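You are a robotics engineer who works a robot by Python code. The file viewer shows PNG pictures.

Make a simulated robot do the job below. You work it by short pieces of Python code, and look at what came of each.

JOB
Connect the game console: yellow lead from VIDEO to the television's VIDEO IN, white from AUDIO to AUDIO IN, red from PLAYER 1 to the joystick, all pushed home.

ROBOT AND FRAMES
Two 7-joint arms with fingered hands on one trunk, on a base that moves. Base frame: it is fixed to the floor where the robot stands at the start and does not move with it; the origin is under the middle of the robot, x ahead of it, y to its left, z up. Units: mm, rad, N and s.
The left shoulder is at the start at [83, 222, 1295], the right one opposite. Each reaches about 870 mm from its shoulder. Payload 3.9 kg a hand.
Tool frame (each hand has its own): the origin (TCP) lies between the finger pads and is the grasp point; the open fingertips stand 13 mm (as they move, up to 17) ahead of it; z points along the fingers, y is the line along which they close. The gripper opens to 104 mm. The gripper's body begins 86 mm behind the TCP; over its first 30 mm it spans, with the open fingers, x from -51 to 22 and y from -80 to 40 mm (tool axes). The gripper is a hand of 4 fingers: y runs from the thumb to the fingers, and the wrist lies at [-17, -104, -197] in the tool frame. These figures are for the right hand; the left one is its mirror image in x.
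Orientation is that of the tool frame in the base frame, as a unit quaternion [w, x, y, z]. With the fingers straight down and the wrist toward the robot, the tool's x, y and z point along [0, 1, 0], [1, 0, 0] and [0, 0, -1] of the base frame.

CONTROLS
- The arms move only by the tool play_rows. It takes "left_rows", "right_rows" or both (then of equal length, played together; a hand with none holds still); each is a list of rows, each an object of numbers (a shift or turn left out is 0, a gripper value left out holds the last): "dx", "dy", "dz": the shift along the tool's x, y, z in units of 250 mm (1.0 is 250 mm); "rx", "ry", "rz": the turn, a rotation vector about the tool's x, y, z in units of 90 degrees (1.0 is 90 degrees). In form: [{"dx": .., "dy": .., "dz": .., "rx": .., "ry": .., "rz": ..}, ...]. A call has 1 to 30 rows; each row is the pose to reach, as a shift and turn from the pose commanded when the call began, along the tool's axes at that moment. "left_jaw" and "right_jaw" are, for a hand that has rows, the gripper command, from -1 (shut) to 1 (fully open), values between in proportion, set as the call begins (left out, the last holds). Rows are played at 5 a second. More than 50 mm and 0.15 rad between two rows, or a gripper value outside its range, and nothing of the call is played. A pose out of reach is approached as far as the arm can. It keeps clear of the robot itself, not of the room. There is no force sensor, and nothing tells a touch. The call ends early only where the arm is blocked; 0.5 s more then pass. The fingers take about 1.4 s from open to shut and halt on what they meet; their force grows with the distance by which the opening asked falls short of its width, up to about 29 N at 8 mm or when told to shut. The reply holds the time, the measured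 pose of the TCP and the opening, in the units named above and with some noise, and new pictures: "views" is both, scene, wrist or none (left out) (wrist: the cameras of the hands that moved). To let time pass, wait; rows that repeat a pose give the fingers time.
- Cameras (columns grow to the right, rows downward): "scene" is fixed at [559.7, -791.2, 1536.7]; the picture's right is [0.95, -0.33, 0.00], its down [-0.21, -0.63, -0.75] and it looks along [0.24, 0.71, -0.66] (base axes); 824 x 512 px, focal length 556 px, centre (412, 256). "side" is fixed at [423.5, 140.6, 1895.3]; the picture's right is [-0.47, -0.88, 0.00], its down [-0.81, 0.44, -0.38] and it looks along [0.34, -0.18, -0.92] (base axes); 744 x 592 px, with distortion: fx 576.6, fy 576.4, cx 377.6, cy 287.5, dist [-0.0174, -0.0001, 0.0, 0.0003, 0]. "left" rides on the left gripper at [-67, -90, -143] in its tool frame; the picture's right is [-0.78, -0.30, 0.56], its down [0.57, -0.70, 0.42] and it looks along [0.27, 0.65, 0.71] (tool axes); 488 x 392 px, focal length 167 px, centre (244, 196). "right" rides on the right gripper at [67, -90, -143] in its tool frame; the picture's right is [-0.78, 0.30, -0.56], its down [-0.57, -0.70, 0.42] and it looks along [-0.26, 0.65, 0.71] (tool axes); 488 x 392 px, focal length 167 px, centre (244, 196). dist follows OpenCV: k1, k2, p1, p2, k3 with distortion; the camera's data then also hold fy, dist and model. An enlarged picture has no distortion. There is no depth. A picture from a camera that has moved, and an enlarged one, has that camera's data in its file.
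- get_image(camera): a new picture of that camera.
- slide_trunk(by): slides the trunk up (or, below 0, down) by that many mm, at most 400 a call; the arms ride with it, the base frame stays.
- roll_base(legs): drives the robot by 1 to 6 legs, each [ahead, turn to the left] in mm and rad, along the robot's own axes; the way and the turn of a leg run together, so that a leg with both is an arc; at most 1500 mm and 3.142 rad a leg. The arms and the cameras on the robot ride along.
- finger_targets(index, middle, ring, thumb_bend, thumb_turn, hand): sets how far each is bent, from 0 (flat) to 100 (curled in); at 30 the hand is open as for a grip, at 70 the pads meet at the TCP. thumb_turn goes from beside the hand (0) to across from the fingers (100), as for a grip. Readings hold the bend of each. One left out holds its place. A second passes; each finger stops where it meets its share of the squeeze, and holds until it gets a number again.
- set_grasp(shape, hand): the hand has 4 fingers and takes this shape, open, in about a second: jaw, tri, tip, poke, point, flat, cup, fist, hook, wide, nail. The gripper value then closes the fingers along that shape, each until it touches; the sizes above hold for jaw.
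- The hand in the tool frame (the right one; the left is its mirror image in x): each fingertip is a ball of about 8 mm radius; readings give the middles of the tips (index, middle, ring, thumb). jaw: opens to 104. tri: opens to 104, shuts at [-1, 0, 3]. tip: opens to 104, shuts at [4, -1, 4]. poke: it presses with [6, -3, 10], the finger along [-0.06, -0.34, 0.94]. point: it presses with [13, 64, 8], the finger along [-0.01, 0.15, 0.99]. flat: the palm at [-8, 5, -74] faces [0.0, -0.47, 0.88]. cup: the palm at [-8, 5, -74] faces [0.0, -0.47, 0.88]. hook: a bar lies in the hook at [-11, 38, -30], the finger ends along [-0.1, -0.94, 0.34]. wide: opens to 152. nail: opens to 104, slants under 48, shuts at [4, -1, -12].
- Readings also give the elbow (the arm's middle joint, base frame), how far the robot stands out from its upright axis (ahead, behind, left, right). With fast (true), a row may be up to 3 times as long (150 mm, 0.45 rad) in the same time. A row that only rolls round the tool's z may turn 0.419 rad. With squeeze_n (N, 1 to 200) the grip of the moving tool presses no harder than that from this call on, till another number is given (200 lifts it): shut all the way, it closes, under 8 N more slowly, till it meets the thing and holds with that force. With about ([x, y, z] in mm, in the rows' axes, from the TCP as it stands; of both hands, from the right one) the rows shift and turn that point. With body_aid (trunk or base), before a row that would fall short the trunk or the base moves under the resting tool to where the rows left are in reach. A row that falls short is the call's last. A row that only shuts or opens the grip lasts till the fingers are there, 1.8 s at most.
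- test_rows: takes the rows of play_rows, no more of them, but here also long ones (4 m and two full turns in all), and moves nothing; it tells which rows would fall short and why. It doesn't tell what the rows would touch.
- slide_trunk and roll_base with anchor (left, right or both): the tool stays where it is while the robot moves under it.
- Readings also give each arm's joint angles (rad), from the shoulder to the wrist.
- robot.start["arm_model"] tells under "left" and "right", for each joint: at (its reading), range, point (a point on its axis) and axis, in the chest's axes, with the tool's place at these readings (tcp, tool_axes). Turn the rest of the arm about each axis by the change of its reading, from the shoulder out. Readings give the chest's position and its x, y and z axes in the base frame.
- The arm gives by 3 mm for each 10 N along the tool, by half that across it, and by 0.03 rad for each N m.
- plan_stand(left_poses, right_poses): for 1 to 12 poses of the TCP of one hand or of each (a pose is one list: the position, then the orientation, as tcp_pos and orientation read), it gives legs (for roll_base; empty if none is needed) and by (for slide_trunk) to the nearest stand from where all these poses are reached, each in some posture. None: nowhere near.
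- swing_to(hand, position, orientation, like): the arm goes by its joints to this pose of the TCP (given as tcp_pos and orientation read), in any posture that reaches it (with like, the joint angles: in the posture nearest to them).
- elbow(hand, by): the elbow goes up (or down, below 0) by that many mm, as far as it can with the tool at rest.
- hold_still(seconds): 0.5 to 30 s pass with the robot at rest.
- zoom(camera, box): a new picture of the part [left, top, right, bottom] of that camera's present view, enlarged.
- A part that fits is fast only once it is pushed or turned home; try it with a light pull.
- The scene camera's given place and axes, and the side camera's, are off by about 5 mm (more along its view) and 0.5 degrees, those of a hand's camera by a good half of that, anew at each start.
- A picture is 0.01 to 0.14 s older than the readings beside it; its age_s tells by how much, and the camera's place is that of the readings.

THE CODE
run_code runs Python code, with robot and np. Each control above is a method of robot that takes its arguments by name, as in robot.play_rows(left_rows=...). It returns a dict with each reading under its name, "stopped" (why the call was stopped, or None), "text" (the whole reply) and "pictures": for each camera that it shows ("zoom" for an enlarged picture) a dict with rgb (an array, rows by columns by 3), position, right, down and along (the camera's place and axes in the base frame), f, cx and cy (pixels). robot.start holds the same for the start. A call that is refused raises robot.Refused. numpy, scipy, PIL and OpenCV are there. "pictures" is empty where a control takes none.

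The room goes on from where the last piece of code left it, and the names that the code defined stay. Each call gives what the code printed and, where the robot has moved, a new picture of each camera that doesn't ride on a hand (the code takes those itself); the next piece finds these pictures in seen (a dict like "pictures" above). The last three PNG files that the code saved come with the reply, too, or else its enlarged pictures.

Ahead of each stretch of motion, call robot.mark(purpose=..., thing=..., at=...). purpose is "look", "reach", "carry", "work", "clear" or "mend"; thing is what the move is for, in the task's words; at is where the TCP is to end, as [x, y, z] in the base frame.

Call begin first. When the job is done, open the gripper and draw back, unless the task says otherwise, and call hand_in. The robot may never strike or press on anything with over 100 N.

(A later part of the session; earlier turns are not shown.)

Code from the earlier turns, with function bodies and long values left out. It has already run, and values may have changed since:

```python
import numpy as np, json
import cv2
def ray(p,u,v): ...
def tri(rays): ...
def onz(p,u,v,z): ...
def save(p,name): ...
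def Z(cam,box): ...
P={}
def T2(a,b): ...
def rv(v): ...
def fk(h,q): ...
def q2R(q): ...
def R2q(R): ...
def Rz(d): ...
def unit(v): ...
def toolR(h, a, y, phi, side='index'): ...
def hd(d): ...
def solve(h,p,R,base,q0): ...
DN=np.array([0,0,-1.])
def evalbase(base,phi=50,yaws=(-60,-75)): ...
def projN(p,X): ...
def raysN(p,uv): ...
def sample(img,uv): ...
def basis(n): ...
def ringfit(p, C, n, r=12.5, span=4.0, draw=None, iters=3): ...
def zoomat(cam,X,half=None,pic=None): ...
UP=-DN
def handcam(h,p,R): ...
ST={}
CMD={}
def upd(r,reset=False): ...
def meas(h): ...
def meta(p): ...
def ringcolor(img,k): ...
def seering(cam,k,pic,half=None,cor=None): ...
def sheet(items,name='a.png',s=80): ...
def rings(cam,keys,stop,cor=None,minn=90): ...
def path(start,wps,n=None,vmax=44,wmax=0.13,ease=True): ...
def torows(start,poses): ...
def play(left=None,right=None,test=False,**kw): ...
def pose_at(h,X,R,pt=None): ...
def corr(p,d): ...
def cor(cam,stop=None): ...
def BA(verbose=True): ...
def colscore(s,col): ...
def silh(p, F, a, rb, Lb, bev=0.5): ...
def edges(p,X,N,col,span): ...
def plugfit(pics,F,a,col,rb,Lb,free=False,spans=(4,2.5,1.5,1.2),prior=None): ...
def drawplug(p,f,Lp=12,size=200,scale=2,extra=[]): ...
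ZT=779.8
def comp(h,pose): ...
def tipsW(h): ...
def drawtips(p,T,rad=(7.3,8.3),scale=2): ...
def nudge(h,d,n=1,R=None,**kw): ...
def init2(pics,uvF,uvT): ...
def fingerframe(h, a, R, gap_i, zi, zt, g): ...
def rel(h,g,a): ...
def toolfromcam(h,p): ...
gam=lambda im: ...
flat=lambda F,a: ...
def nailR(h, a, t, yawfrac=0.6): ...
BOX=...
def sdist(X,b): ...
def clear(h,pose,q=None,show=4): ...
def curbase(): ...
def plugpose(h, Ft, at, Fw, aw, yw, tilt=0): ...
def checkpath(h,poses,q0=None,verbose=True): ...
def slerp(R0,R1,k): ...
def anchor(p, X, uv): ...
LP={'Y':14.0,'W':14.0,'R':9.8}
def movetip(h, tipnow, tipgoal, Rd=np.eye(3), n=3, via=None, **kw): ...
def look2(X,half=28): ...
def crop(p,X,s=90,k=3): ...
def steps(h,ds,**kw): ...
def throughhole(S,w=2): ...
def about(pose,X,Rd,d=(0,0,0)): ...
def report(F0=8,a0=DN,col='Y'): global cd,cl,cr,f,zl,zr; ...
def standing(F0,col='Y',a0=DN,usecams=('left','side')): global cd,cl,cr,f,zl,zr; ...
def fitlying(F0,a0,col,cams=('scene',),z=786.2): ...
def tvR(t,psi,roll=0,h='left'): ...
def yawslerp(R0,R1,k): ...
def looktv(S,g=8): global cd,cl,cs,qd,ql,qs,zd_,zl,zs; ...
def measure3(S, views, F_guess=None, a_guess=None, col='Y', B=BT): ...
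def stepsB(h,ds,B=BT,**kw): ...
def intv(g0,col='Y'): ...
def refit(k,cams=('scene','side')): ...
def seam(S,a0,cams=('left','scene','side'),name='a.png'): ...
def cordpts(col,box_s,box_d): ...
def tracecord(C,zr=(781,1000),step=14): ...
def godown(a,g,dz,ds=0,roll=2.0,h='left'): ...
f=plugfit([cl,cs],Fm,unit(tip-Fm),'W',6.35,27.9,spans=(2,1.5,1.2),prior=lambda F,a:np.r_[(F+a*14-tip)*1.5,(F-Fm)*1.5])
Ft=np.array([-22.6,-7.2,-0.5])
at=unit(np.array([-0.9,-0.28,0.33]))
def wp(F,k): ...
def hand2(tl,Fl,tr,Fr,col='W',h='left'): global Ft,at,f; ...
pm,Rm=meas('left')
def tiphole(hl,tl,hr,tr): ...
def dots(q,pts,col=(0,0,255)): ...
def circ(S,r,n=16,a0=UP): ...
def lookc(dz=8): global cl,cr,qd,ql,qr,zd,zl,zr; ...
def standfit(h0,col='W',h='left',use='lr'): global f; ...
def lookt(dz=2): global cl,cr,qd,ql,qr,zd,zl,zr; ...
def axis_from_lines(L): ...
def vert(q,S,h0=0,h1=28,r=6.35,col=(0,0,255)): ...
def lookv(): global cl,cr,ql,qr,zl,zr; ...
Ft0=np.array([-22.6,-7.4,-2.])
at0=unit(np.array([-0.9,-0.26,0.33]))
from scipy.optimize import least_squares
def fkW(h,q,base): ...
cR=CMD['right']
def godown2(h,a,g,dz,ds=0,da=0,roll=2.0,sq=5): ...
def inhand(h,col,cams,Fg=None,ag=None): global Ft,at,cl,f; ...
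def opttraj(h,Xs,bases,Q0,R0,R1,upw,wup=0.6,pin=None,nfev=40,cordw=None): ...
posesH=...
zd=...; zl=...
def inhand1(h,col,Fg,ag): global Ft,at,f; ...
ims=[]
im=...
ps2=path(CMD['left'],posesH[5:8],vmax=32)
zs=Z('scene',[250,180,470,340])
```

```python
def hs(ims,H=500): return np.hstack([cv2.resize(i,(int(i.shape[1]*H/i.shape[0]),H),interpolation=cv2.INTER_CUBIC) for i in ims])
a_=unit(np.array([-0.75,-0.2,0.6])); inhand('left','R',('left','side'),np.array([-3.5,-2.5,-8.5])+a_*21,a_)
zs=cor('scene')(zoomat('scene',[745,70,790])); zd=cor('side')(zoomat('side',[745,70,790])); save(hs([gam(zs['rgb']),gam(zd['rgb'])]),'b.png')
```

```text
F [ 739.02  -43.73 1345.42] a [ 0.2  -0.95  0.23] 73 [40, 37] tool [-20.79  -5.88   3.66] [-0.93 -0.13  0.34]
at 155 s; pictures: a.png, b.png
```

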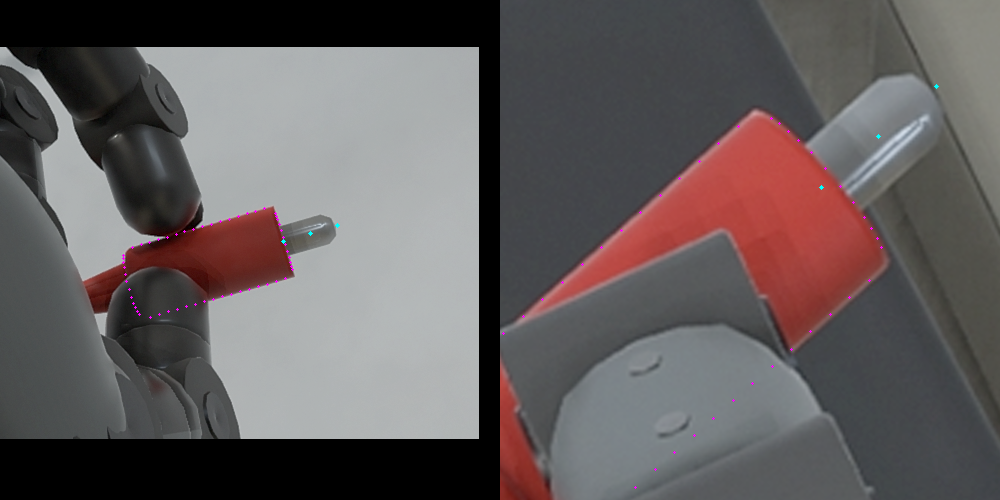

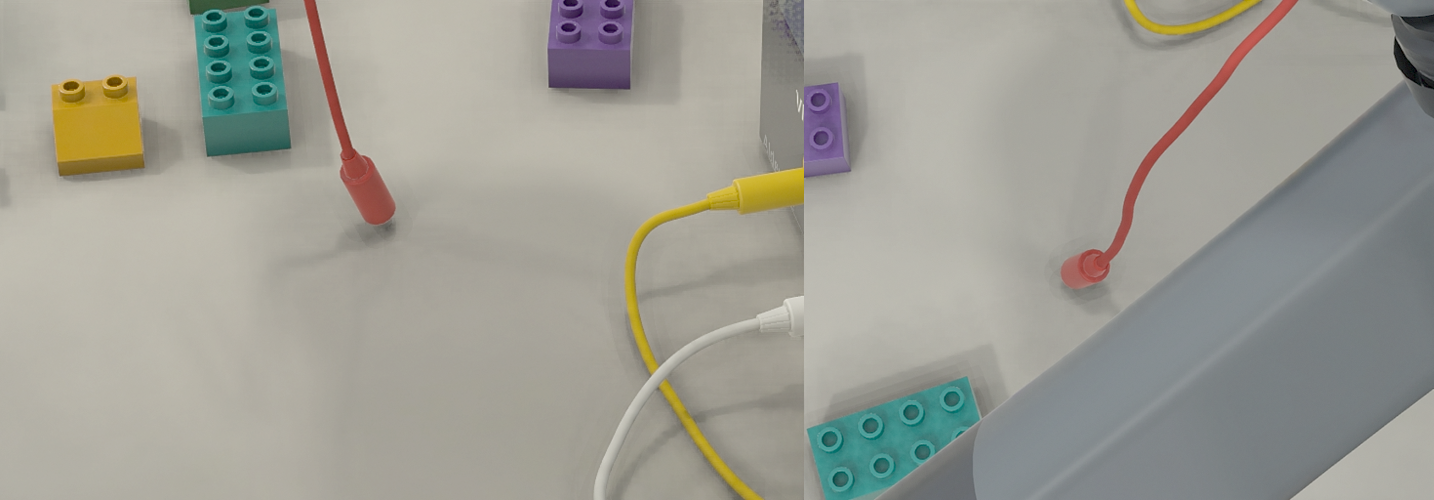

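```python
r=robot.slide_trunk(by=-80); upd(r,True); print(r['stopped'],ST['chest position'],meas('left')[0],meas('right')[0],tipsW('right').round())
zs=Z('scene',[250,180,470,340]); save(gam(zs['rgb']),'a.png')
```

```text
None [298.7, -58.8, 1210.9] [ 737.3  -23.1 1264.6] [ 784.8 -418.6  879.8] [[ 813. -373.  907.]
 [ 831. -389.  907.]
 [ 846. -407.  910.]
 [ 749. -455.  850.]]
at 157 s; pictures: scene, side, a.png
```

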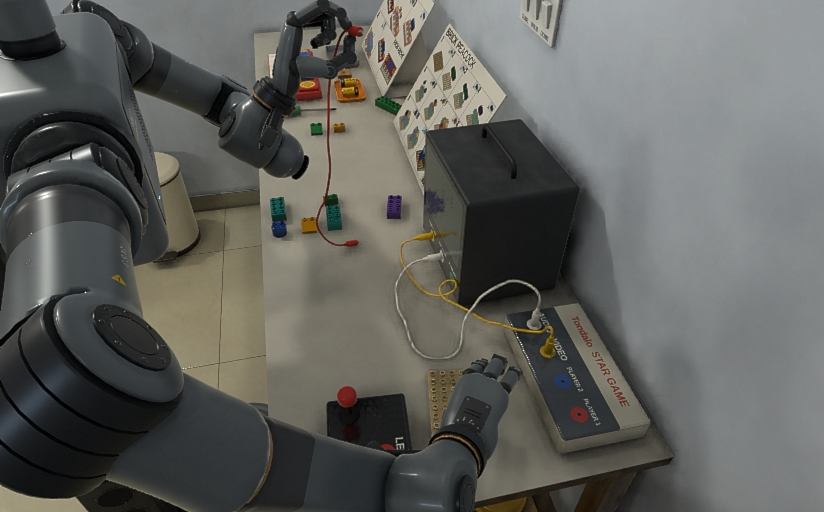

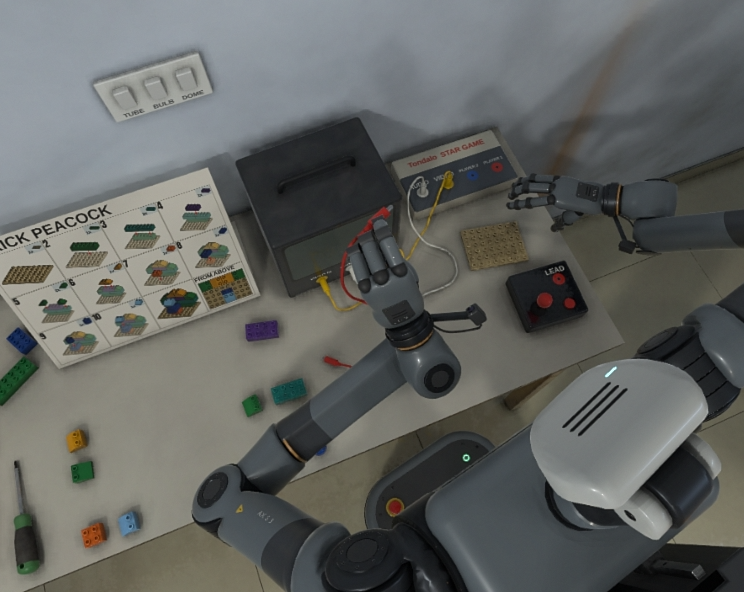

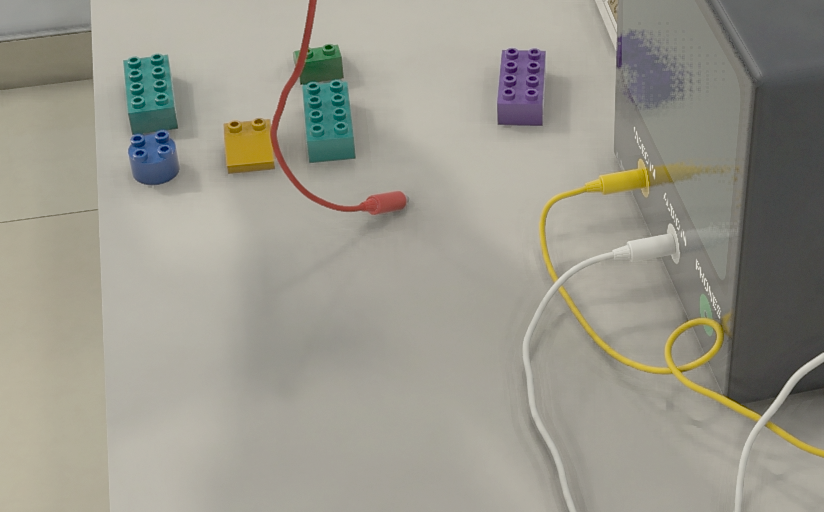

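```python
r=robot.roll_base(legs=[[0,float(np.radians(-43))]]); upd(r,True); print(r['stopped'],ST['robot x, y, heading'],meas('left')[0],meas('right')[0],ST['left_width'],ST['left_elbow'],ST['right_elbow'])
zs=Z('scene',[250,200,490,400]); save(gam(zs['rgb']),'a.png')
a_=unit(np.array([-0.85,-0.2,0.45])); 
pm,Rm=meas('left'); zl=zoomat('left',pm,half=50); save(gam(zl['rgb']),'c.png')
```

```text
None [301.3, -57.8, -0.668] [ 644.4 -332.7 1264.3] [ 406.5 -651.6  880. ] 5.4 [723.3, 46.6, 1025.9] [57.0, -513.6, 1264.9]
at 160 s; pictures: scene, side, a.png, c.png
```

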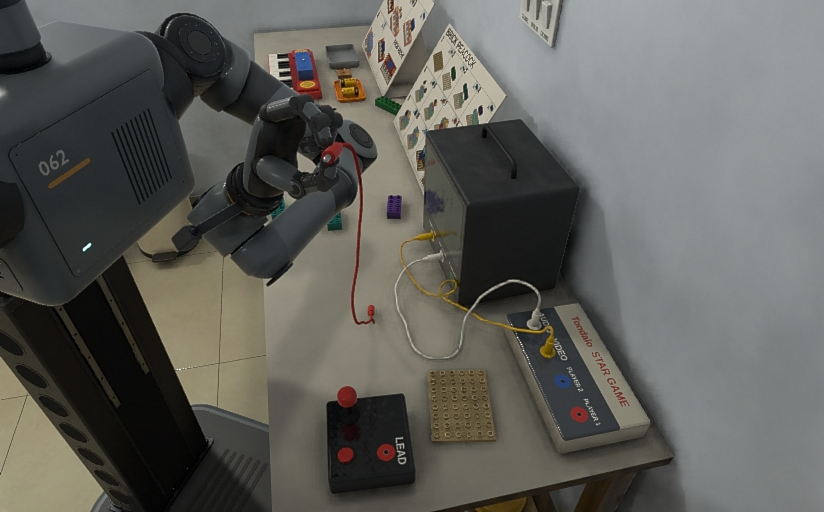

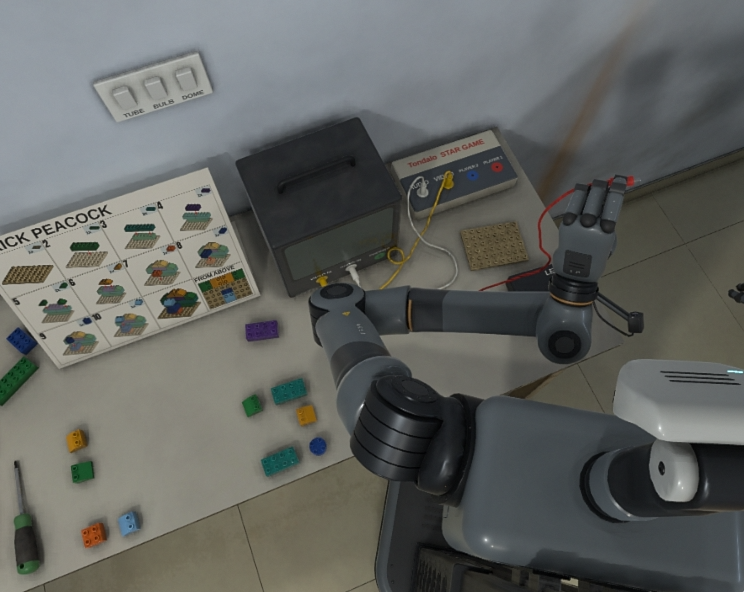

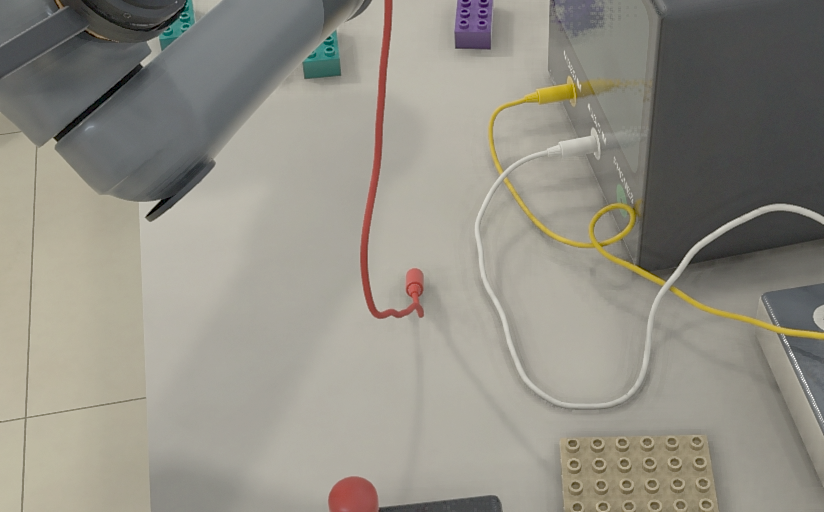

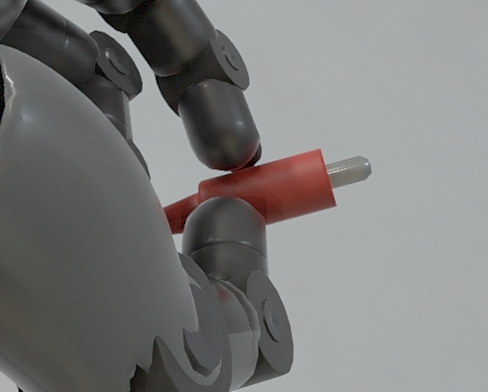

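```python
a_=unit(np.array([-0.85,-0.2,0.45])); inhand('left','R',('left','scene','side'),np.array([-3.5,-2.5,-8.5])+a_*21,a_)
P['joy']=refit('joy'); S=P['cP1']
CAMR=np.array([67,-90,-143.]); qR=np.array(ST['right_joint angles']); b=curbase()
for cp in([670,-650,925],[630,-620,925]):
  for dl in(0,-15,-30):
    R=Rz(dl)@cR[1]; p=np.array(cp,float)-R@CAMR; q,e1,e2,pts=solve('right',p,R,b,qR)
    v=R.T@(S-np.array(cp)); al=np.array([-0.26,0.65,0.71]); rt=np.array([-0.78,0.30,-0.56]); dn=np.array([-0.57,-0.70,0.42])
    print(cp,dl,p.round(),round(e1),q.round(2),'px',(167*v@rt/(v@al)).round(),(167*v@dn/(v@al)).round(),clear('right',(p,R),pts,2))
```

```text
F [ 629.66 -347.8  1265.14] a [-0.5  -0.84  0.22] 86 [38, 51, 34] tool [-20.09  -6.2    1.99] [-0.93 -0.14  0.35]
joy moved [-0.2  -0.11  0.24] [0.19, 0.19]
[670, -650, 925] 0 [ 833. -668.  846.] 69 [ 1.16  0.32 -2.54  0.17  1.37  1.01  1.13] px -90.0 -66.0 [(136, 'iDIP', 'table'), (146, 'thIP', 'table')]
[670, -650, 925] -15 [ 823. -709.  846.] 31 [ 1.15  0.34 -2.54  0.2   1.39  0.78  1.13] px -154.0 -103.0 [(174, 'iDIP', 'table'), (175, 'thIP', 'table')]
[670, -650, 925] -30 [ 802. -747.  846.] 0 [ 1.07  0.59 -1.65  0.58  0.79  0.33  0.89] px -270.0 -161.0 [(175, 'cam', 'table'), (195, 'iDIP', 'wall')]
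[630, -620, 925] 0 [ 793. -638.  846.] 0 [ 1.03  0.59 -1.58  0.53  0.21  0.8   1.13] px -64.0 -53.0 [(118, 'iDIP', 'table'), (122, 'thIP', 'table')]
[630, -620, 925] -15 [ 783. -679.  846.] 0 [ 1.    0.76 -1.54  0.86  0.45  0.44  0.97] px -116.0 -85.0 [(150, 'thIP', 'table'), (153, 'iDIP', 'table')]
[630, -620, 925] -30 [ 762. -717.  846.] 0 [ 0.83  0.83 -1.16  1.13  0.94  0.02  0.34] px -199.0 -131.0 [(160, 'cam', 'table'), (176, 'thIP', 'table')]
at 160 s; pictures: a.png
```

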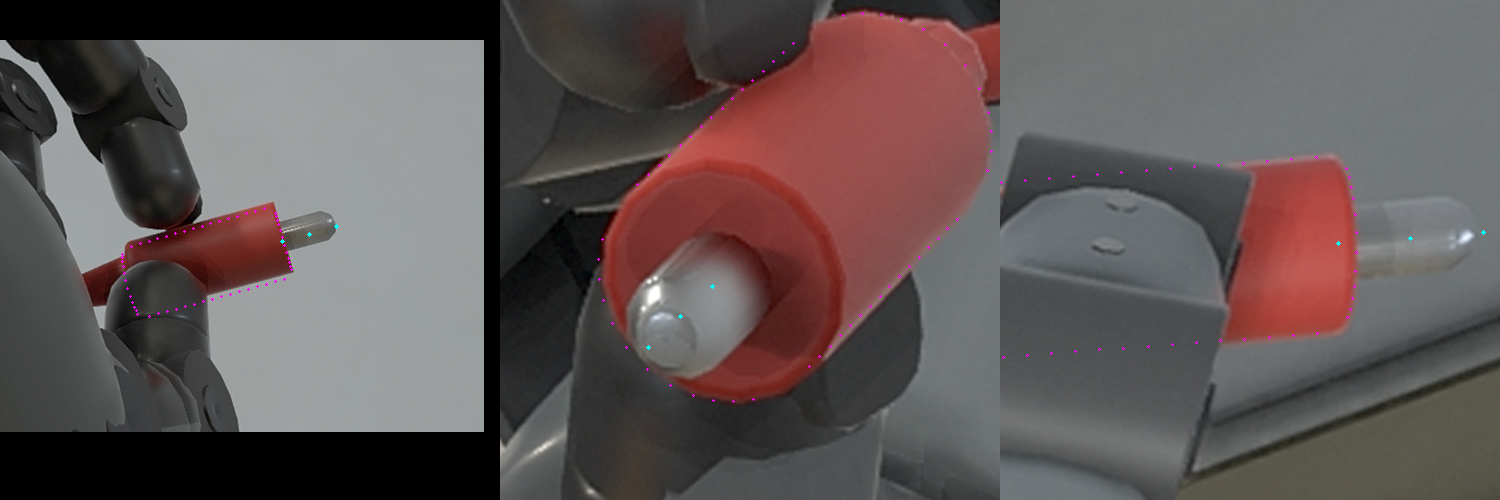

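```python
c=CMD['left']; pf,Rf=plugpose('left',Ft,at,S,DN,hd(-86),3)
def wp(F,k): R=slerp(c[1],Rf,k); return (np.array(F,float)-R@Ft,R)
W=[wp([715,-378,1180],0.28),wp([822,-412,1030],0.65),wp([910,-437,915],0.95),wp(S+[-1,0,48],1)]
ps=path(c,W,vmax=36,wmax=0.12); print(len(ps))
Ro=Rz(-10)@cR[1]; obs=(np.array([630,-622,925.])-Ro@CAMR,Ro); psR=path(CMD['right'],[obs],n=len(ps))
q=np.array(ST['left_joint angles'])
for p_ in ps[::2]+[ps[-1],(pf,Rf)]: q,e1,e2,pts=solve('left',*p_,curbase(),q); print(p_[0].round(),round(e1),q.round(2),pts[3].round(),clear('left',p_,pts,3))
print(play(left=ps,right=psR,test=True))
```

```text
20
[ 654. -336. 1257.] 0 [ 0.47  0.53 -0.98  2.2  -1.57 -1.21  1.83] [683.  65. 988.] [(152, 'fore', 'tv'), (158, 'fore', 'table'), (175, 'fore', 'tv')]
[ 679. -345. 1236.] 0 [ 0.39  0.54 -0.9   2.2  -1.52 -1.07  1.74] [671.  85. 979.] [(149, 'fore', 'table'), (166, 'fore', 'tv'), (172, 'fore', 'table')]
[ 710. -356. 1207.] 0 [ 0.33  0.56 -0.83  2.18 -1.43 -0.94  1.6 ] [665. 101. 977.] [(147, 'fore', 'table'), (169, 'fore', 'table'), (173, 'fore', 'tv')]
[ 743. -369. 1170.] 0 [ 0.3   0.57 -0.78  2.13 -1.32 -0.84  1.42] [662. 109. 976.] [(146, 'fore', 'table'), (167, 'fore', 'table'), (176, 'fore', 'tv')]
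[ 779. -383. 1122.] 0 [ 0.31  0.58 -0.77  2.04 -1.19 -0.78  1.22] [665. 109. 978.] [(148, 'fore', 'table'), (152, 'cam', 'ball'), (166, 'fore', 'table')]
[ 814. -397. 1071.] 0 [ 0.36  0.58 -0.79  1.93 -1.03 -0.77  0.99] [673. 100. 982.] [(114, 'cam', 'ball'), (148, 'stalk', 'ball'), (153, 'fore', 'table')]
[ 849. -412. 1023.] 0 [ 0.45  0.57 -0.85  1.8  -0.84 -0.82  0.74] [688.  78. 993.] [(91, 'cam', 'ball'), (129, 'stalk', 'ball'), (134, 'fore', 'tv')]
[ 882. -426.  981.] 0 [ 0.55  0.52 -0.9   1.63 -0.7  -0.87  0.54] [ 698.   48. 1002.] [(86, 'cam', 'ball'), (113, 'cam', 'joy'), (117, 'fore', 'tv')]
[ 912. -437.  941.] 0 [ 0.63  0.47 -0.95  1.44 -0.63 -0.87  0.46] [ 702.   21. 1009.] [(88, 'cam', 'joy'), (95, 'cam', 'ball'), (101, 'thIP', 'yplug')]
[ 939. -443.  904.] 0 [ 0.68  0.42 -0.99  1.24 -0.64 -0.81  0.48] [ 701.    1. 1013.] [(71, 'thIP', 'console'), (74, 'cam', 'joy'), (74, 'thIP', 'yplug')]
[ 950. -445.  889.] 0 [ 0.7   0.4  -1.    1.15 -0.66 -0.78  0.5 ] [ 699.   -8. 1015.] [(57, 'thIP', 'console'), (60, 'iDIP', 'console'), (66, 'thMP', 'console')]
[ 951. -445.  841.] 0 [ 0.7   0.34 -1.03  0.97 -0.81 -0.71  0.69] [ 688.  -20. 1009.] [(9, 'thIP', 'console'), (12, 'iDIP', 'console'), (18, 'thMP', 'console')]
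every row is in reach
left fingertips at the last pose, as now bent (base frame): [[935.0, -453.0, 888.0], [905.0, -440.0, 919.0], [905.0, -434.0, 939.0], [935.0, -429.0, 891.0]]
right fingertips at the last pose, as now bent (base frame): [[837.0, -649.0, 873.0], [842.0, -672.0, 872.0], [843.0, -696.0, 876.0], [736.0, -675.0, 815.0]]
at 160 s; pictures: scene, side
```

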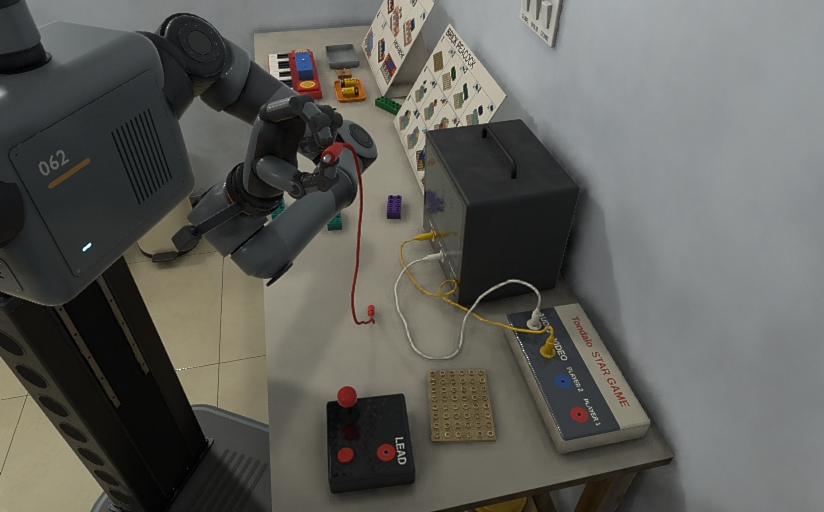

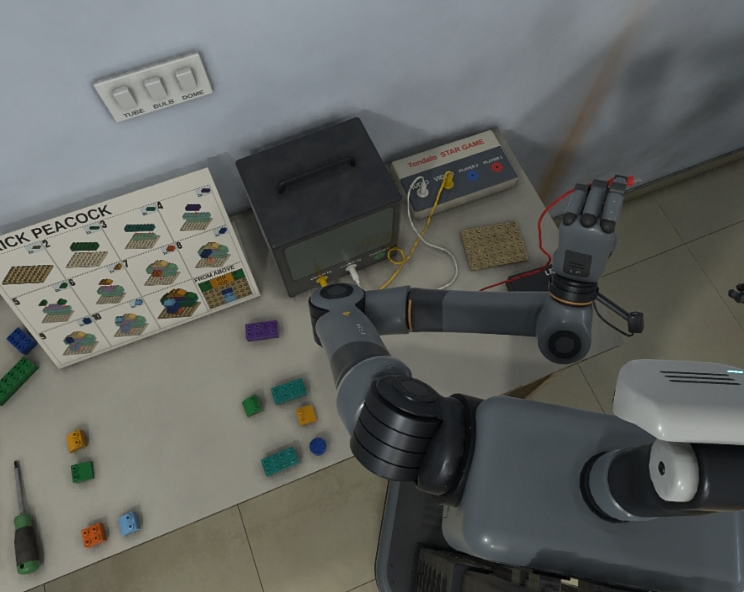

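```python
robot.mark(purpose='carry',thing='red plug to PLAYER 1',at=W[-1][0].tolist())
r=play(left=ps,right=psR)
pm,Rm=meas('left'); Fg=pm+Rm@Ft
zl,zr=look2(Fg); cl,cr=cor('left')(zl),cor('right')(zr)
ql,qr=crop(cl,Fg,s=150,k=2),crop(cr,Fg,s=150,k=2)
save(np.hstack([ql['rgb'],qr['rgb']]),'a.png')
z2=zoomat('scene',Fg+[-110,60,-40],half=150); save(gam(z2['rgb']),'b.png')
```

```text
left t 164.8 rows 20 pos [ 949.4 -442.5  890. ] err [-0.26  2.84  0.98] rot err [-0.01 -0.1   0.02] w 0.0 q [0.951, 0.553, -1.421, 1.21, -0.436, -0.901, 0.778]
right t 164.8 rows 20 pos [ 787.6 -666.6  845.7] err [ 0.29  0.95 -0.46] rot err [0.08 0.02 0.16] w 103.7 q [1.052, 0.714, -1.658, 0.757, 0.468, 0.569, 1.011]
at 168 s; pictures: scene, side, a.png, b.png
```

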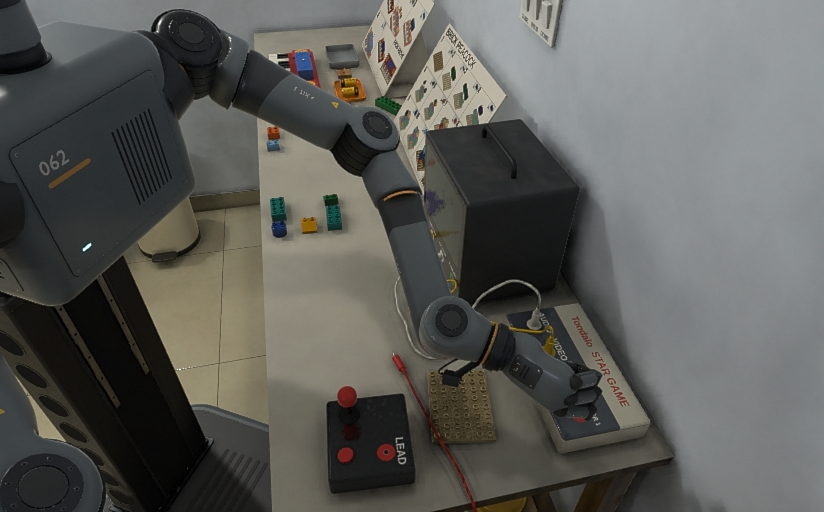

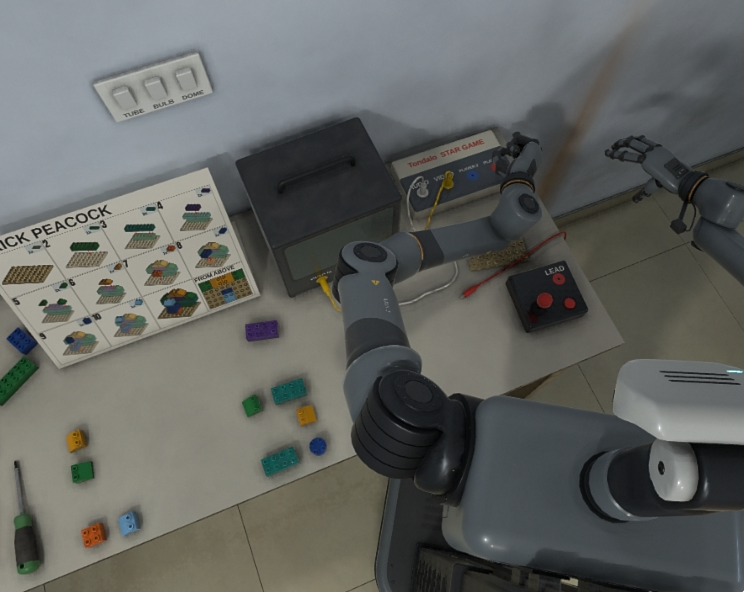

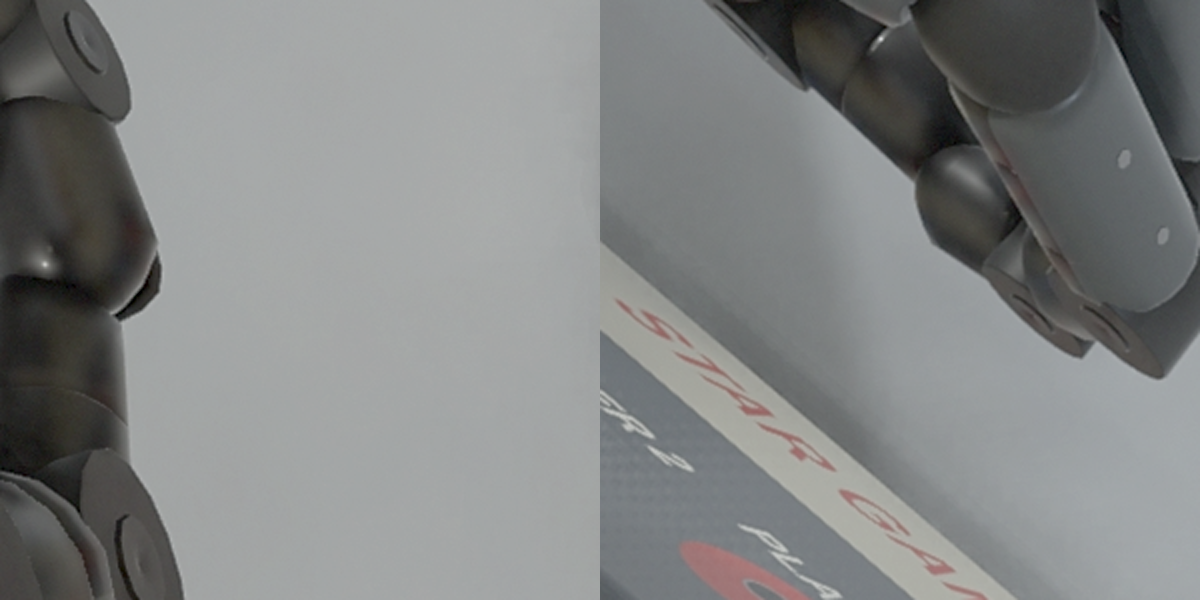

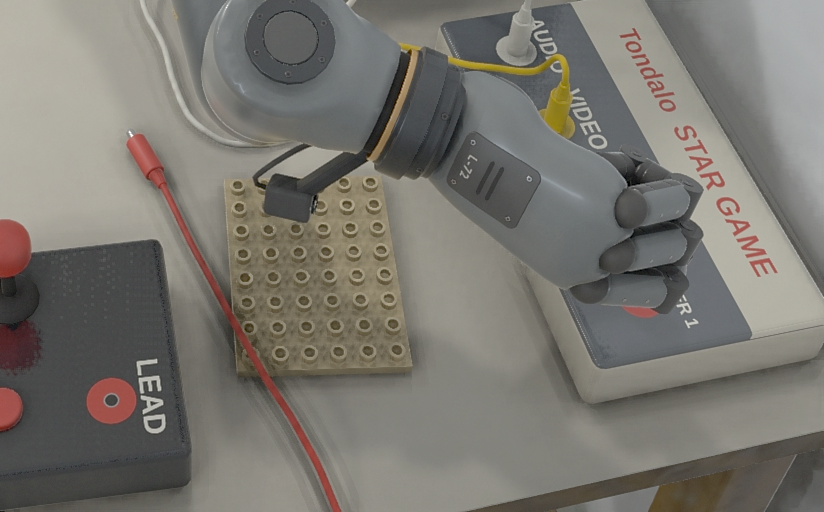

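```python
def redtip(z):
    im=z['rgb'].astype(float); m=(im[...,0]>1.8*im[...,1])&(im[...,0]>60); ys,xs=np.nonzero(m); sel=ys<ys.min()+12
    return onz(z,xs[sel].mean(),ys[sel].mean(),786)
z=cor('scene')(Z('scene',[375,345,435,382])); print(redtip(z))
pr=robot.get_image(camera='right'); save(cv2.resize(gam(pr['pictures']['right']['rgb']),None,fx=2,fy=2,interpolation=cv2.INTER_CUBIC),'a.png'); prc=cor('right')(pr['pictures']['right'])
z2=Z('side',[440,190,620,335]); save(gam(z2['rgb']),'b.png')
z=cor('scene')(Z('scene',[375,345,435,382])); print(redtip(z))
```

```text
[ 728.79 -225.73  786.  ]
[ 728.83 -225.65  786.  ]
at 171 s; pictures: a.png, b.png
```

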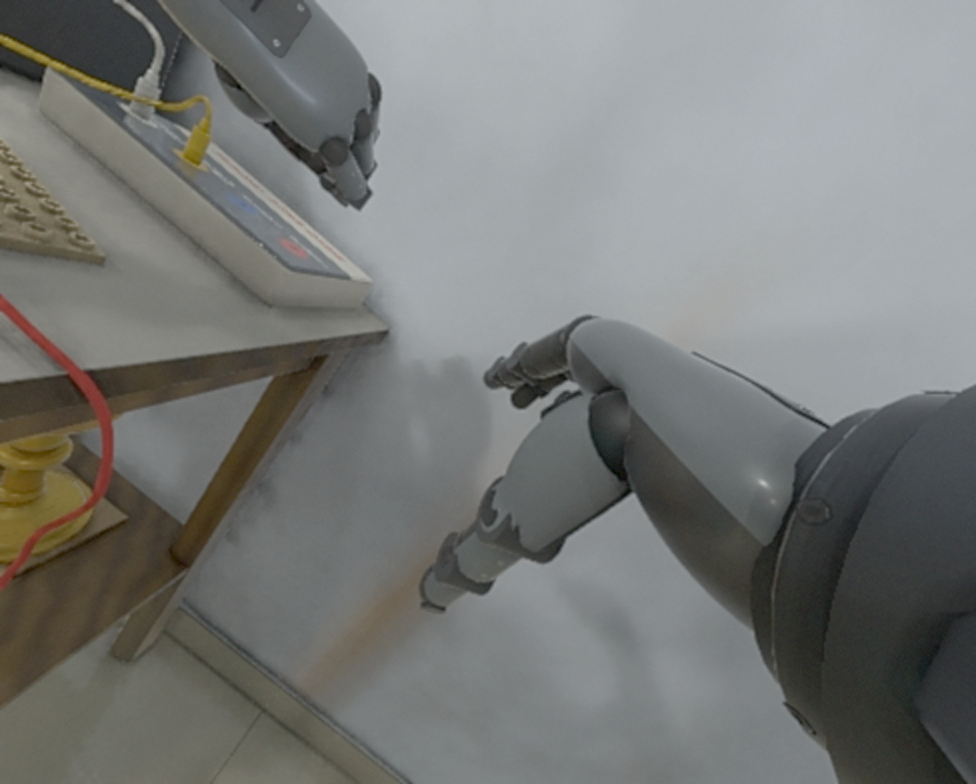

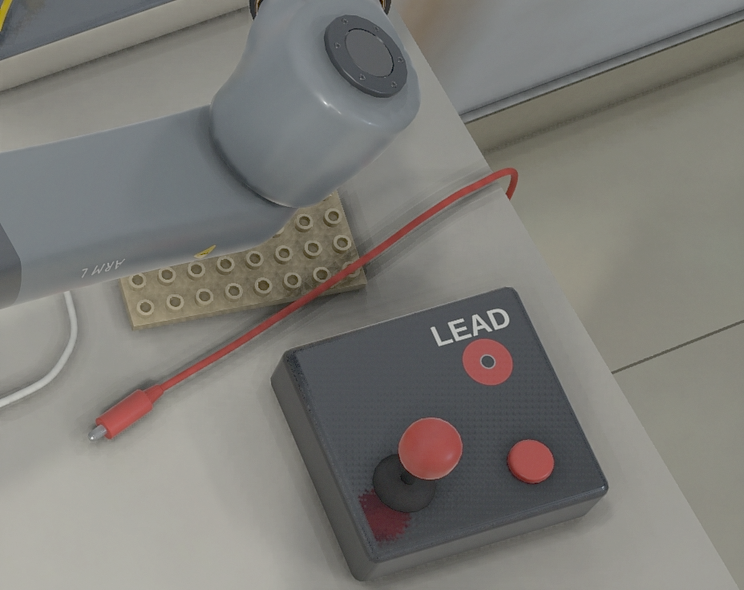

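```python
zs=cor('scene')(zoomat('scene',[723,-245,786])); zd=cor('side')(zoomat('side',[723,-245,786])); best=None
for hh in(85,95):
  for F0 in([724,-228,787],[720,-235,787]):
    f=plugfit([zs,zd],F0,hd(hh),'R',6.35,27.9,spans=(5,4,3,2,1.5,1.2))
    if best is None or f['inl']>best['inl']: best=f
fB=best; print(fB['F'],fB['a'],fB['inl'],fB['n']); save(np.hstack([drawplug(p,fB,9.8,size=250,scale=2) for p in(zs,zd)]),'a.png')
z2c=cor('side')(z2)
print('edge',[onz(z2c,u,v,ZT).round() for u,v in[(465,125),(520,218),(612,373),(735,585)]])
print('cord',[onz(z2c,u,v,784).round() for u,v in[(160,392),(300,303),(400,232),(490,178),(515,176)]])
print('cord right cam',[tri([ray(prc,*uv),ray(z2c,*ud)]) for uv,ud in[((37,186),(492,177)),((53,210),(515,178))]])
m_=np.array([-1,1,1]); FtR,atR=Ft0*m_,at0*m_
A0=np.array([755,-505,422.]); qR=np.array(ST['right_joint angles']); bx,by,bh,cz=curbase()
for hh in(-6,-15):
  for z_ in(1050,1010,970):
    out=[]
    for psi in(-10,10):
        ps_=plugpose('right',FtR,atR,A0,DN,hd(90+psi),0); q,e1,e2,pts=solve('right',*ps_,(bx,by,hh,z_),np.array([0.4,0.5,-0.8,0.8,-0.5,0.3,0.8])); out.append((psi,round(e1),q.round(2),pts[3].round()))
    ps_=plugpose('right',FtR,atR,P['cP1'],DN,hd(90),0); q,e1,e2,pts=solve('right',*ps_,(bx,by,hh,z_),np.array([0.9,0.7,-1,1.2,-0.5,0.3,0.8])); out.append(('cP1',round(e1),q.round(2),pts[3].round()))
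    print(hh,z_,out)
```

```text
[ 725.31 -229.55  786.44] [-0.14  0.99  0.01] 96 [51, 46]
edge [array([ 787., -499.,  780.]), array([ 727., -493.,  780.]), array([ 630., -483.,  780.]), array([ 506., -469.,  780.])]
cord [array([ 730., -267.,  784.]), array([ 739., -359.,  784.]), array([ 749., -429.,  784.]), array([ 753., -490.,  784.]), array([ 748., -503.,  784.])]
cord right cam [(array([ 755.04, -494.9 ,  778.25]), [0.51, 0.51]), (array([ 753.71, -513.87,  765.08]), [1.74, 1.74])]
-6 1050 [(-10, 26, array([ 0.49,  0.61, -2.19,  0.52,  1.54,  1.42, -0.89]), array([ 457., -439.,  826.])), (10, 63, array([ 0.42,  0.52, -2.51,  0.17,  1.57,  1.62, -0.67]), array([ 435., -422.,  807.])), ('cP1', 0, array([ 0.36,  1.02, -0.46,  1.3 , -0.42,  0.72,  0.26]), array([ 431., -531.,  912.]))]
-6 1010 [(-10, 0, array([ 0.23,  0.59, -1.02,  0.4 ,  0.37,  1.27, -0.67]), array([ 416., -433.,  768.])), (10, 36, array([ 0.45,  0.54, -2.52,  0.16,  1.56,  1.65, -0.63]), array([ 441., -428.,  772.])), ('cP1', 0, array([ 0.38,  1.1 , -0.46,  1.36, -0.41,  0.69,  0.34]), array([ 430., -542.,  893.]))]
-6 970 [(-10, 0, array([-0.01,  0.54, -0.23,  0.72, -0.42,  1.13, -0.44]), array([ 357., -434.,  719.])), (10, 11, array([ 0.64,  0.7 , -2.54,  0.53,  1.48,  1.66, -0.77]), array([ 483., -464.,  780.])), ('cP1', 0, array([ 0.42,  1.18, -0.46,  1.41, -0.39,  0.68,  0.42]), array([ 430., -551.,  875.]))]
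-15 1050 [(-10, 36, array([ 0.49,  0.37, -2.32,  0.17,  1.54,  1.36, -0.71]), array([ 413., -399.,  798.])), (10, 81, array([ 0.69,  0.53, -2.54,  0.5 ,  1.5 ,  1.58, -0.79]), array([ 448., -449.,  843.])), ('cP1', 0, array([ 0.62,  0.86, -0.65,  1.15, -0.47,  0.76,  0.28]), array([ 433., -520.,  909.]))]
-15 1010 [(-10, 3, array([ 0.6 ,  0.5 , -2.32,  0.41,  1.52,  1.37, -0.79]), array([ 433., -436.,  786.])), (10, 53, array([ 0.62,  0.48, -2.54,  0.27,  1.49,  1.6 , -0.65]), array([ 434., -435.,  786.])), ('cP1', 0, array([ 0.66,  0.93, -0.66,  1.21, -0.47,  0.73,  0.37]), array([ 431., -532.,  888.]))]
-15 970 [(-10, 0, array([ 0.19,  0.49, -0.41,  0.59, -0.42,  1.14, -0.44]), array([ 359., -433.,  720.])), (10, 30, array([ 0.59,  0.47, -2.54,  0.14,  1.49,  1.62, -0.56]), array([ 428., -432.,  741.])), ('cP1', 0, array([ 0.71,  0.99, -0.68,  1.26, -0.47,  0.71,  0.45]), array([ 432., -542.,  869.]))]
at 171 s; pictures: a.png
```

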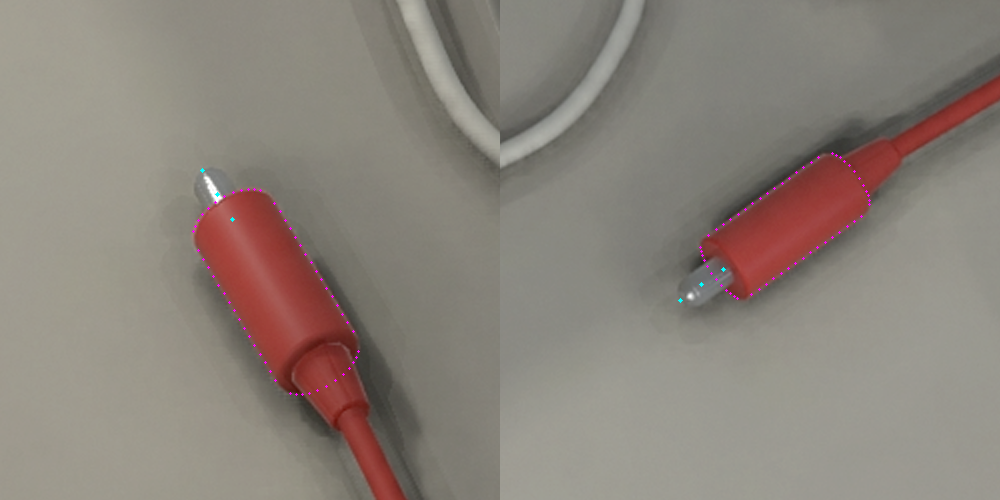

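```python
print(ST['left_elbow'],ST['right_elbow'])
sc=cor('scene')(seen['scene']) if 'scene' in seen else None
sc=cor('scene')(robot.get_image(camera='scene')['pictures']['scene'])
bx,by,bh,cz=curbase(); fw,lf=hd(bh),hd(bh+90)
def rs(x): return np.r_[projN(sc,np.array([bx,by,0])+x[0]*fw+x[1]*lf+[0,0,x[2]])[0]-[193,192],projN(sc,np.array([bx,by,0])+x[0]*fw-x[1]*lf+[0,0,x[2]])[0]-[68,303]]
s_=least_squares(rs,[130,130,1000]); print('chest front, half width, bottom',s_.x,s_.fun)
# first view of the hanging cord, enlarged
V1=[cor('right')(Z('right',[0,130,110,218])),cor('right')(Z('right',[0,215,110,303]))]
save(hs([gam(v['rgb']) for v in V1]),'a.png')
def shake(psi,pitch,roll=0):
    zt=hd(psi)*np.cos(np.radians(pitch))-UP*np.sin(np.radians(pitch)); yt=hd(psi-90); R=np.c_[np.cross(yt,zt),yt,zt]; return rv(zt*np.radians(roll))@R
GP=np.array([3.5,0,3.5]); G=np.array([754,-512,630.]); qR=np.array(ST['right_joint angles'])
for psi in(45,55,65):
  for z_ in(cz-120,cz-160):
    R=shake(psi,15); q,e1,e2,pts=solve('right',G-R@GP,R,(bx,by,bh,z_),qR); print(psi,round(z_),round(e1),q.round(2),'el',pts[3].round(),'wr',pts[5].round(),R[:,0].round(2))
```

```text
[744.1, -14.0, 1076.5] [342.3, -529.4, 1114.5]
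chest front, half width, bottom [ 123.42  121.82 1055.39] [-0.09 -0.1   0.07  0.08]
45 1091 0 [ 0.66  0.58 -1.42  0.96  0.88  0.58  1.61] el [ 295. -486.  897.] wr [ 540. -579.  662.] [0.18 0.18 0.97]
45 1051 0 [ 0.64  0.72 -1.34  1.2   0.92  0.45  1.52] el [ 268. -508.  874.] wr [ 540. -579.  662.] [0.18 0.18 0.97]
55 1091 0 [ 0.76  0.43 -1.65  0.55  0.71  0.87  1.94] el [ 342. -462.  896.] wr [ 555. -615.  662.] [0.15 0.21 0.97]
55 1051 0 [ 0.79  0.65 -1.58  0.94  0.73  0.7   1.85] el [ 308. -508.  888.] wr [ 555. -615.  662.] [0.15 0.21 0.97]
65 1091 30 [ 0.86  0.21 -2.54  0.2   1.45  1.19  2.09] el [ 375. -426.  889.] wr [ 571. -631.  679.] [0.11 0.23 0.97]
65 1051 0 [ 0.86  0.41 -1.8   0.43  0.64  1.05  2.11] el [ 361. -466.  872.] wr [ 575. -648.  662.] [0.11 0.23 0.97]
at 171 s; pictures: a.png
```

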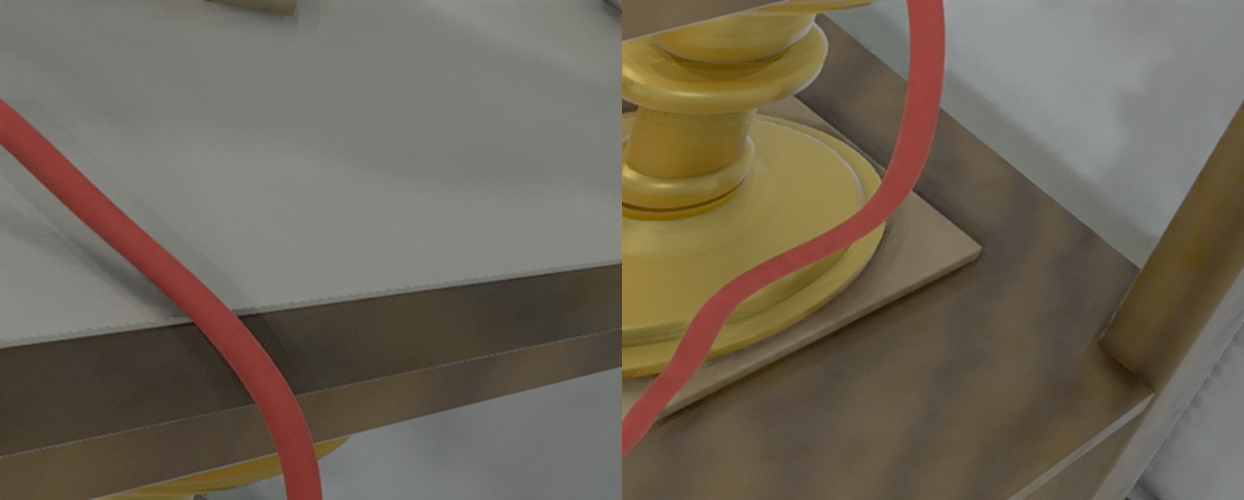

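```python
from scipy.ndimage import distance_transform_edt, gaussian_filter, label
def trace1(p,step=14):
    im=p['rgb'].astype(float); red=im[...,0]/(im.sum(-1)+1); m=(im[...,0]>1.7*im[...,1])&(im[...,0]>55)
    lab,n=label(m); m=lab==(np.bincount(lab.ravel())[1:].argmax()+1); D=distance_transform_edt(m); Dg=gaussian_filter(D,1.5)
    ys,xs=np.nonzero(m); pts=np.c_[xs,ys].astype(float); out=[]; used=np.zeros(len(pts),bool); val=im[...,0]-im[...,1]
    for i in np.argsort(-Dg[ys,xs]):
        if used[i] or Dg[ys[i],xs[i]]<0.55*Dg.max(): continue
        w=Dg[ys[i],xs[i]]; d=np.linalg.norm(pts-pts[i],axis=1); used|=d<max(step,w*1.6)
        nb=pts[d<w*3.5]; t=np.linalg.svd(nb-nb.mean(0),full_matrices=False)[2][0]; nn=np.array([-t[1],t[0]])
        ss=np.arange(-2.2*w,2.2*w,0.1); E=[]
        for off in np.linspace(-w,w,7):
            uv=pts[i]+0.5+off*t+np.outer(ss,nn)
            if uv.min()<1 or uv[:,0].max()>im.shape[1]-1 or uv[:,1].max()>im.shape[0]-1: continue
            v=sample(val[...,None].repeat(3,2),uv[None])[0][:,0]; k=len(ss)//2; e=[]
            for sg in(-1,1):
                vv=v[k::sg]; bg=np.median(vv[-12:]); j0=np.argmax(vv<(vv[:5].mean()+bg)/2); fg=vv[max(0,j0-30):max(1,j0-18)].mean(); j=np.argmax(vv<(fg+bg)/2); e.append(uv[k+sg*j])
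            E.append(e)
        if len(E)<5: continue
        E=np.array(E); a1=raysN(p,E[:,0].mean(0))[0]; a2=raysN(p,E[:,1].mean(0))[0]; c_=unit(a1+a2)
        tt=unit(raysN(p,E[-1].mean(0))[0]-raysN(p,E[0].mean(0))[0]); n3=unit(np.cross(c_,tt)); out.append((c_,abs((a1-a2)@n3),E.mean((0,1))))
    return out
T1=[(v['position'],)+t for v in V1 for t in trace1(v)]
T1.sort(key=lambda t:-t[1][2])
for o,d,w,uv in T1:
    Xt=o+d*((783-o[2])/d[2]); print(uv.round(),'dia if on table %.2f'%(w*np.linalg.norm(Xt-o)),Xt.round(),'| dia 3.5:',(o+d*3.5/w).round())
```

```text
[ 45. 136.] dia if on table 4.04 [ 757. -467.  783.] | dia 3.5: [ 740. -487.  802.]
[ 59. 150.] dia if on table 4.00 [ 757. -471.  783.] | dia 3.5: [ 741. -489.  801.]
[ 73. 163.] dia if on table 3.98 [ 756. -474.  783.] | dia 3.5: [ 741. -492.  800.]
[ 97. 184.] dia if on table 3.90 [ 755. -481.  783.] | dia 3.5: [ 742. -495.  798.]
[121. 205.] dia if on table 3.89 [ 754. -487.  783.] | dia 3.5: [ 742. -500.  797.]
[140. 222.] dia if on table 3.87 [ 754. -491.  783.] | dia 3.5: [ 742. -504.  797.]
[154. 235.] dia if on table 3.86 [ 753. -495.  783.] | dia 3.5: [ 742. -507.  796.]
[168. 249.] dia if on table 3.90 [ 752. -499.  783.] | dia 3.5: [ 740. -512.  798.]
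[181. 265.] dia if on table 3.94 [ 751. -503.  783.] | dia 3.5: [ 738. -516.  799.]
[204. 295.] dia if on table 3.85 [ 748. -511.  783.] | dia 3.5: [ 738. -521.  796.]
[215. 313.] dia if on table 3.75 [ 747. -516.  783.] | dia 3.5: [ 739. -523.  793.]
[225. 334.] dia if on table 3.64 [ 744. -521.  783.] | dia 3.5: [ 740. -524.  788.]
[233. 355.] dia if on table 3.51 [ 742. -525.  783.] | dia 3.5: [ 742. -526.  783.]
[237. 374.] dia if on table 3.34 [ 739. -529.  783.] | dia 3.5: [ 745. -525.  776.]
[239.  17.] dia if on table 3.21 [ 737. -533.  783.] | dia 3.5: [ 746. -526.  770.]
[240.  37.] dia if on table 3.12 [ 734. -537.  783.] | dia 3.5: [ 746. -527.  766.]
[239.  60.] dia if on table 3.05 [ 730. -541.  783.] | dia 3.5: [ 745. -529.  762.]
[235.  86.] dia if on table 3.04 [ 727. -545.  783.] | dia 3.5: [ 741. -534.  761.]
[230. 106.] dia if on table 2.97 [ 724. -548.  783.] | dia 3.5: [ 740. -535.  757.]
[224. 126.] dia if on table 2.90 [ 721. -551.  783.] | dia 3.5: [ 739. -536.  753.]
[216. 145.] dia if on table 2.79 [ 718. -553.  783.] | dia 3.5: [ 740. -536.  746.]
[205. 159.] dia if on table 2.65 [ 716. -554.  783.] | dia 3.5: [ 743. -533.  737.]
[190. 173.] dia if on table 2.55 [ 713. -555.  783.] | dia 3.5: [ 743. -531.  730.]
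[171. 186.] dia if on table 2.50 [ 710. -555.  783.] | dia 3.5: [ 742. -530.  726.]
[155. 194.] dia if on table 2.45 [ 709. -555.  783.] | dia 3.5: [ 742. -528.  722.]
[137. 202.] dia if on table 2.37 [ 707. -555.  783.] | dia 3.5: [ 743. -524.  714.]
[113. 214.] dia if on table 2.32 [ 704. -555.  783.] | dia 3.5: [ 742. -522.  710.]
[100. 221.] dia if on table 2.30 [ 703. -555.  783.] | dia 3.5: [ 740. -521.  708.]
[ 89. 230.] dia if on table 2.24 [ 702. -555.  783.] | dia 3.5: [ 741. -519.  702.]
[ 76. 242.] dia if on table 2.20 [ 700. -556.  783.] | dia 3.5: [ 740. -518.  698.]
[ 66. 256.] dia if on table 2.15 [ 698. -557.  783.] | dia 3.5: [ 740. -518.  692.]
[ 57. 272.] dia if on table 2.15 [ 696. -559.  783.] | dia 3.5: [ 737. -520.  693.]
[ 47. 287.] dia if on table 2.08 [ 695. -560.  783.] | dia 3.5: [ 738. -519.  685.]
[ 29. 310.] dia if on table 2.02 [ 692. -561.  783.] | dia 3.5: [ 737. -518.  678.]
at 171 s; pictures: none, as the robot has not moved
```

```python
G=np.array([749,-506,648.]); RG=shake(52,15); DT=140
pre=(G-RG@GP-RG[:,2]*85+[0,0,DT],RG); gr=(G-RG@GP+[0,0,DT],RG)
cL,cRr=CMD['left'],CMD['right']
waitL=(np.array([675,-350,1060.]),cL[1])
psL=path(cL,[(np.array([860,-410,985.]),cL[1]),waitL],n=14)
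psR=path(cRr,[((cRr[0]+pre[0])/2+[-10,-25,0],slerp(cRr[1],RG,0.5)),pre],n=14)
n=max(len(psL),len(psR)); print(len(psL),len(psR),pre[0])
print(play(left=psL,right=psR+[gr],test=True))
q=np.array(ST['right_joint angles'])
for p_ in psR[1::2]: q,e1,e2,pts=solve('right',*p_,curbase(),q); print(p_[0].round(),round(e1),q.round(2),pts[3].round(),clear('right',p_,pts,2))
print(BOX['table'])
```

```text
14 14 [ 695.81 -574.08  807.52]
every row is in reach
left fingertips at the last pose, as now bent (base frame): [[660.0, -353.0, 1059.0], [627.0, -346.0, 1091.0], [627.0, -340.0, 1111.0], [660.0, -341.0, 1064.0]]
right fingertips at the last pose, as now bent (base frame): [[796.0, -542.0, 796.0], [794.0, -546.0, 774.0], [788.0, -554.0, 751.0], [699.0, -472.0, 785.0]]
[ 774. -666.  842.] 0 [ 0.98  0.71 -1.54  0.71  0.32  0.62  1.2 ] [ 333. -530. 1100.] [(139, 'thIP', 'table'), (144, 'iDIP', 'table')]
[ 757. -661.  837.] 0 [ 0.93  0.71 -1.47  0.68  0.26  0.69  1.39] [ 324. -528. 1088.] [(130, 'thIP', 'table'), (144, 'iDIP', 'table')]
[ 740. -652.  830.] 0 [ 0.87  0.72 -1.43  0.68  0.25  0.75  1.58] [ 313. -526. 1077.] [(117, 'thIP', 'table'), (137, 'thMP', 'table')]
[ 724. -638.  823.] 0 [ 0.82  0.73 -1.4   0.7   0.28  0.79  1.75] [ 300. -524. 1068.] [(101, 'thIP', 'table'), (123, 'thMP', 'table')]
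[ 711. -617.  817.] 0 [ 0.75  0.76 -1.39  0.81  0.35  0.77  1.87] [ 281. -525. 1061.] [(78, 'thIP', 'table'), (102, 'thMP', 'table')]
[ 702. -593.  812.] 0 [ 0.7   0.8  -1.39  0.94  0.45  0.74  1.93] [ 263. -526. 1057.] [(55, 'thIP', 'table'), (79, 'thMP', 'table')]
[ 696. -574.  808.] 0 [ 0.68  0.83 -1.41  1.04  0.55  0.71  1.95] [ 252. -526. 1056.] [(39, 'thIP', 'table'), (61, 'thMP', 'table')]
([780, 400], -5.6, [290, 930], [740, 779.8])
at 171 s; pictures: scene, side
```

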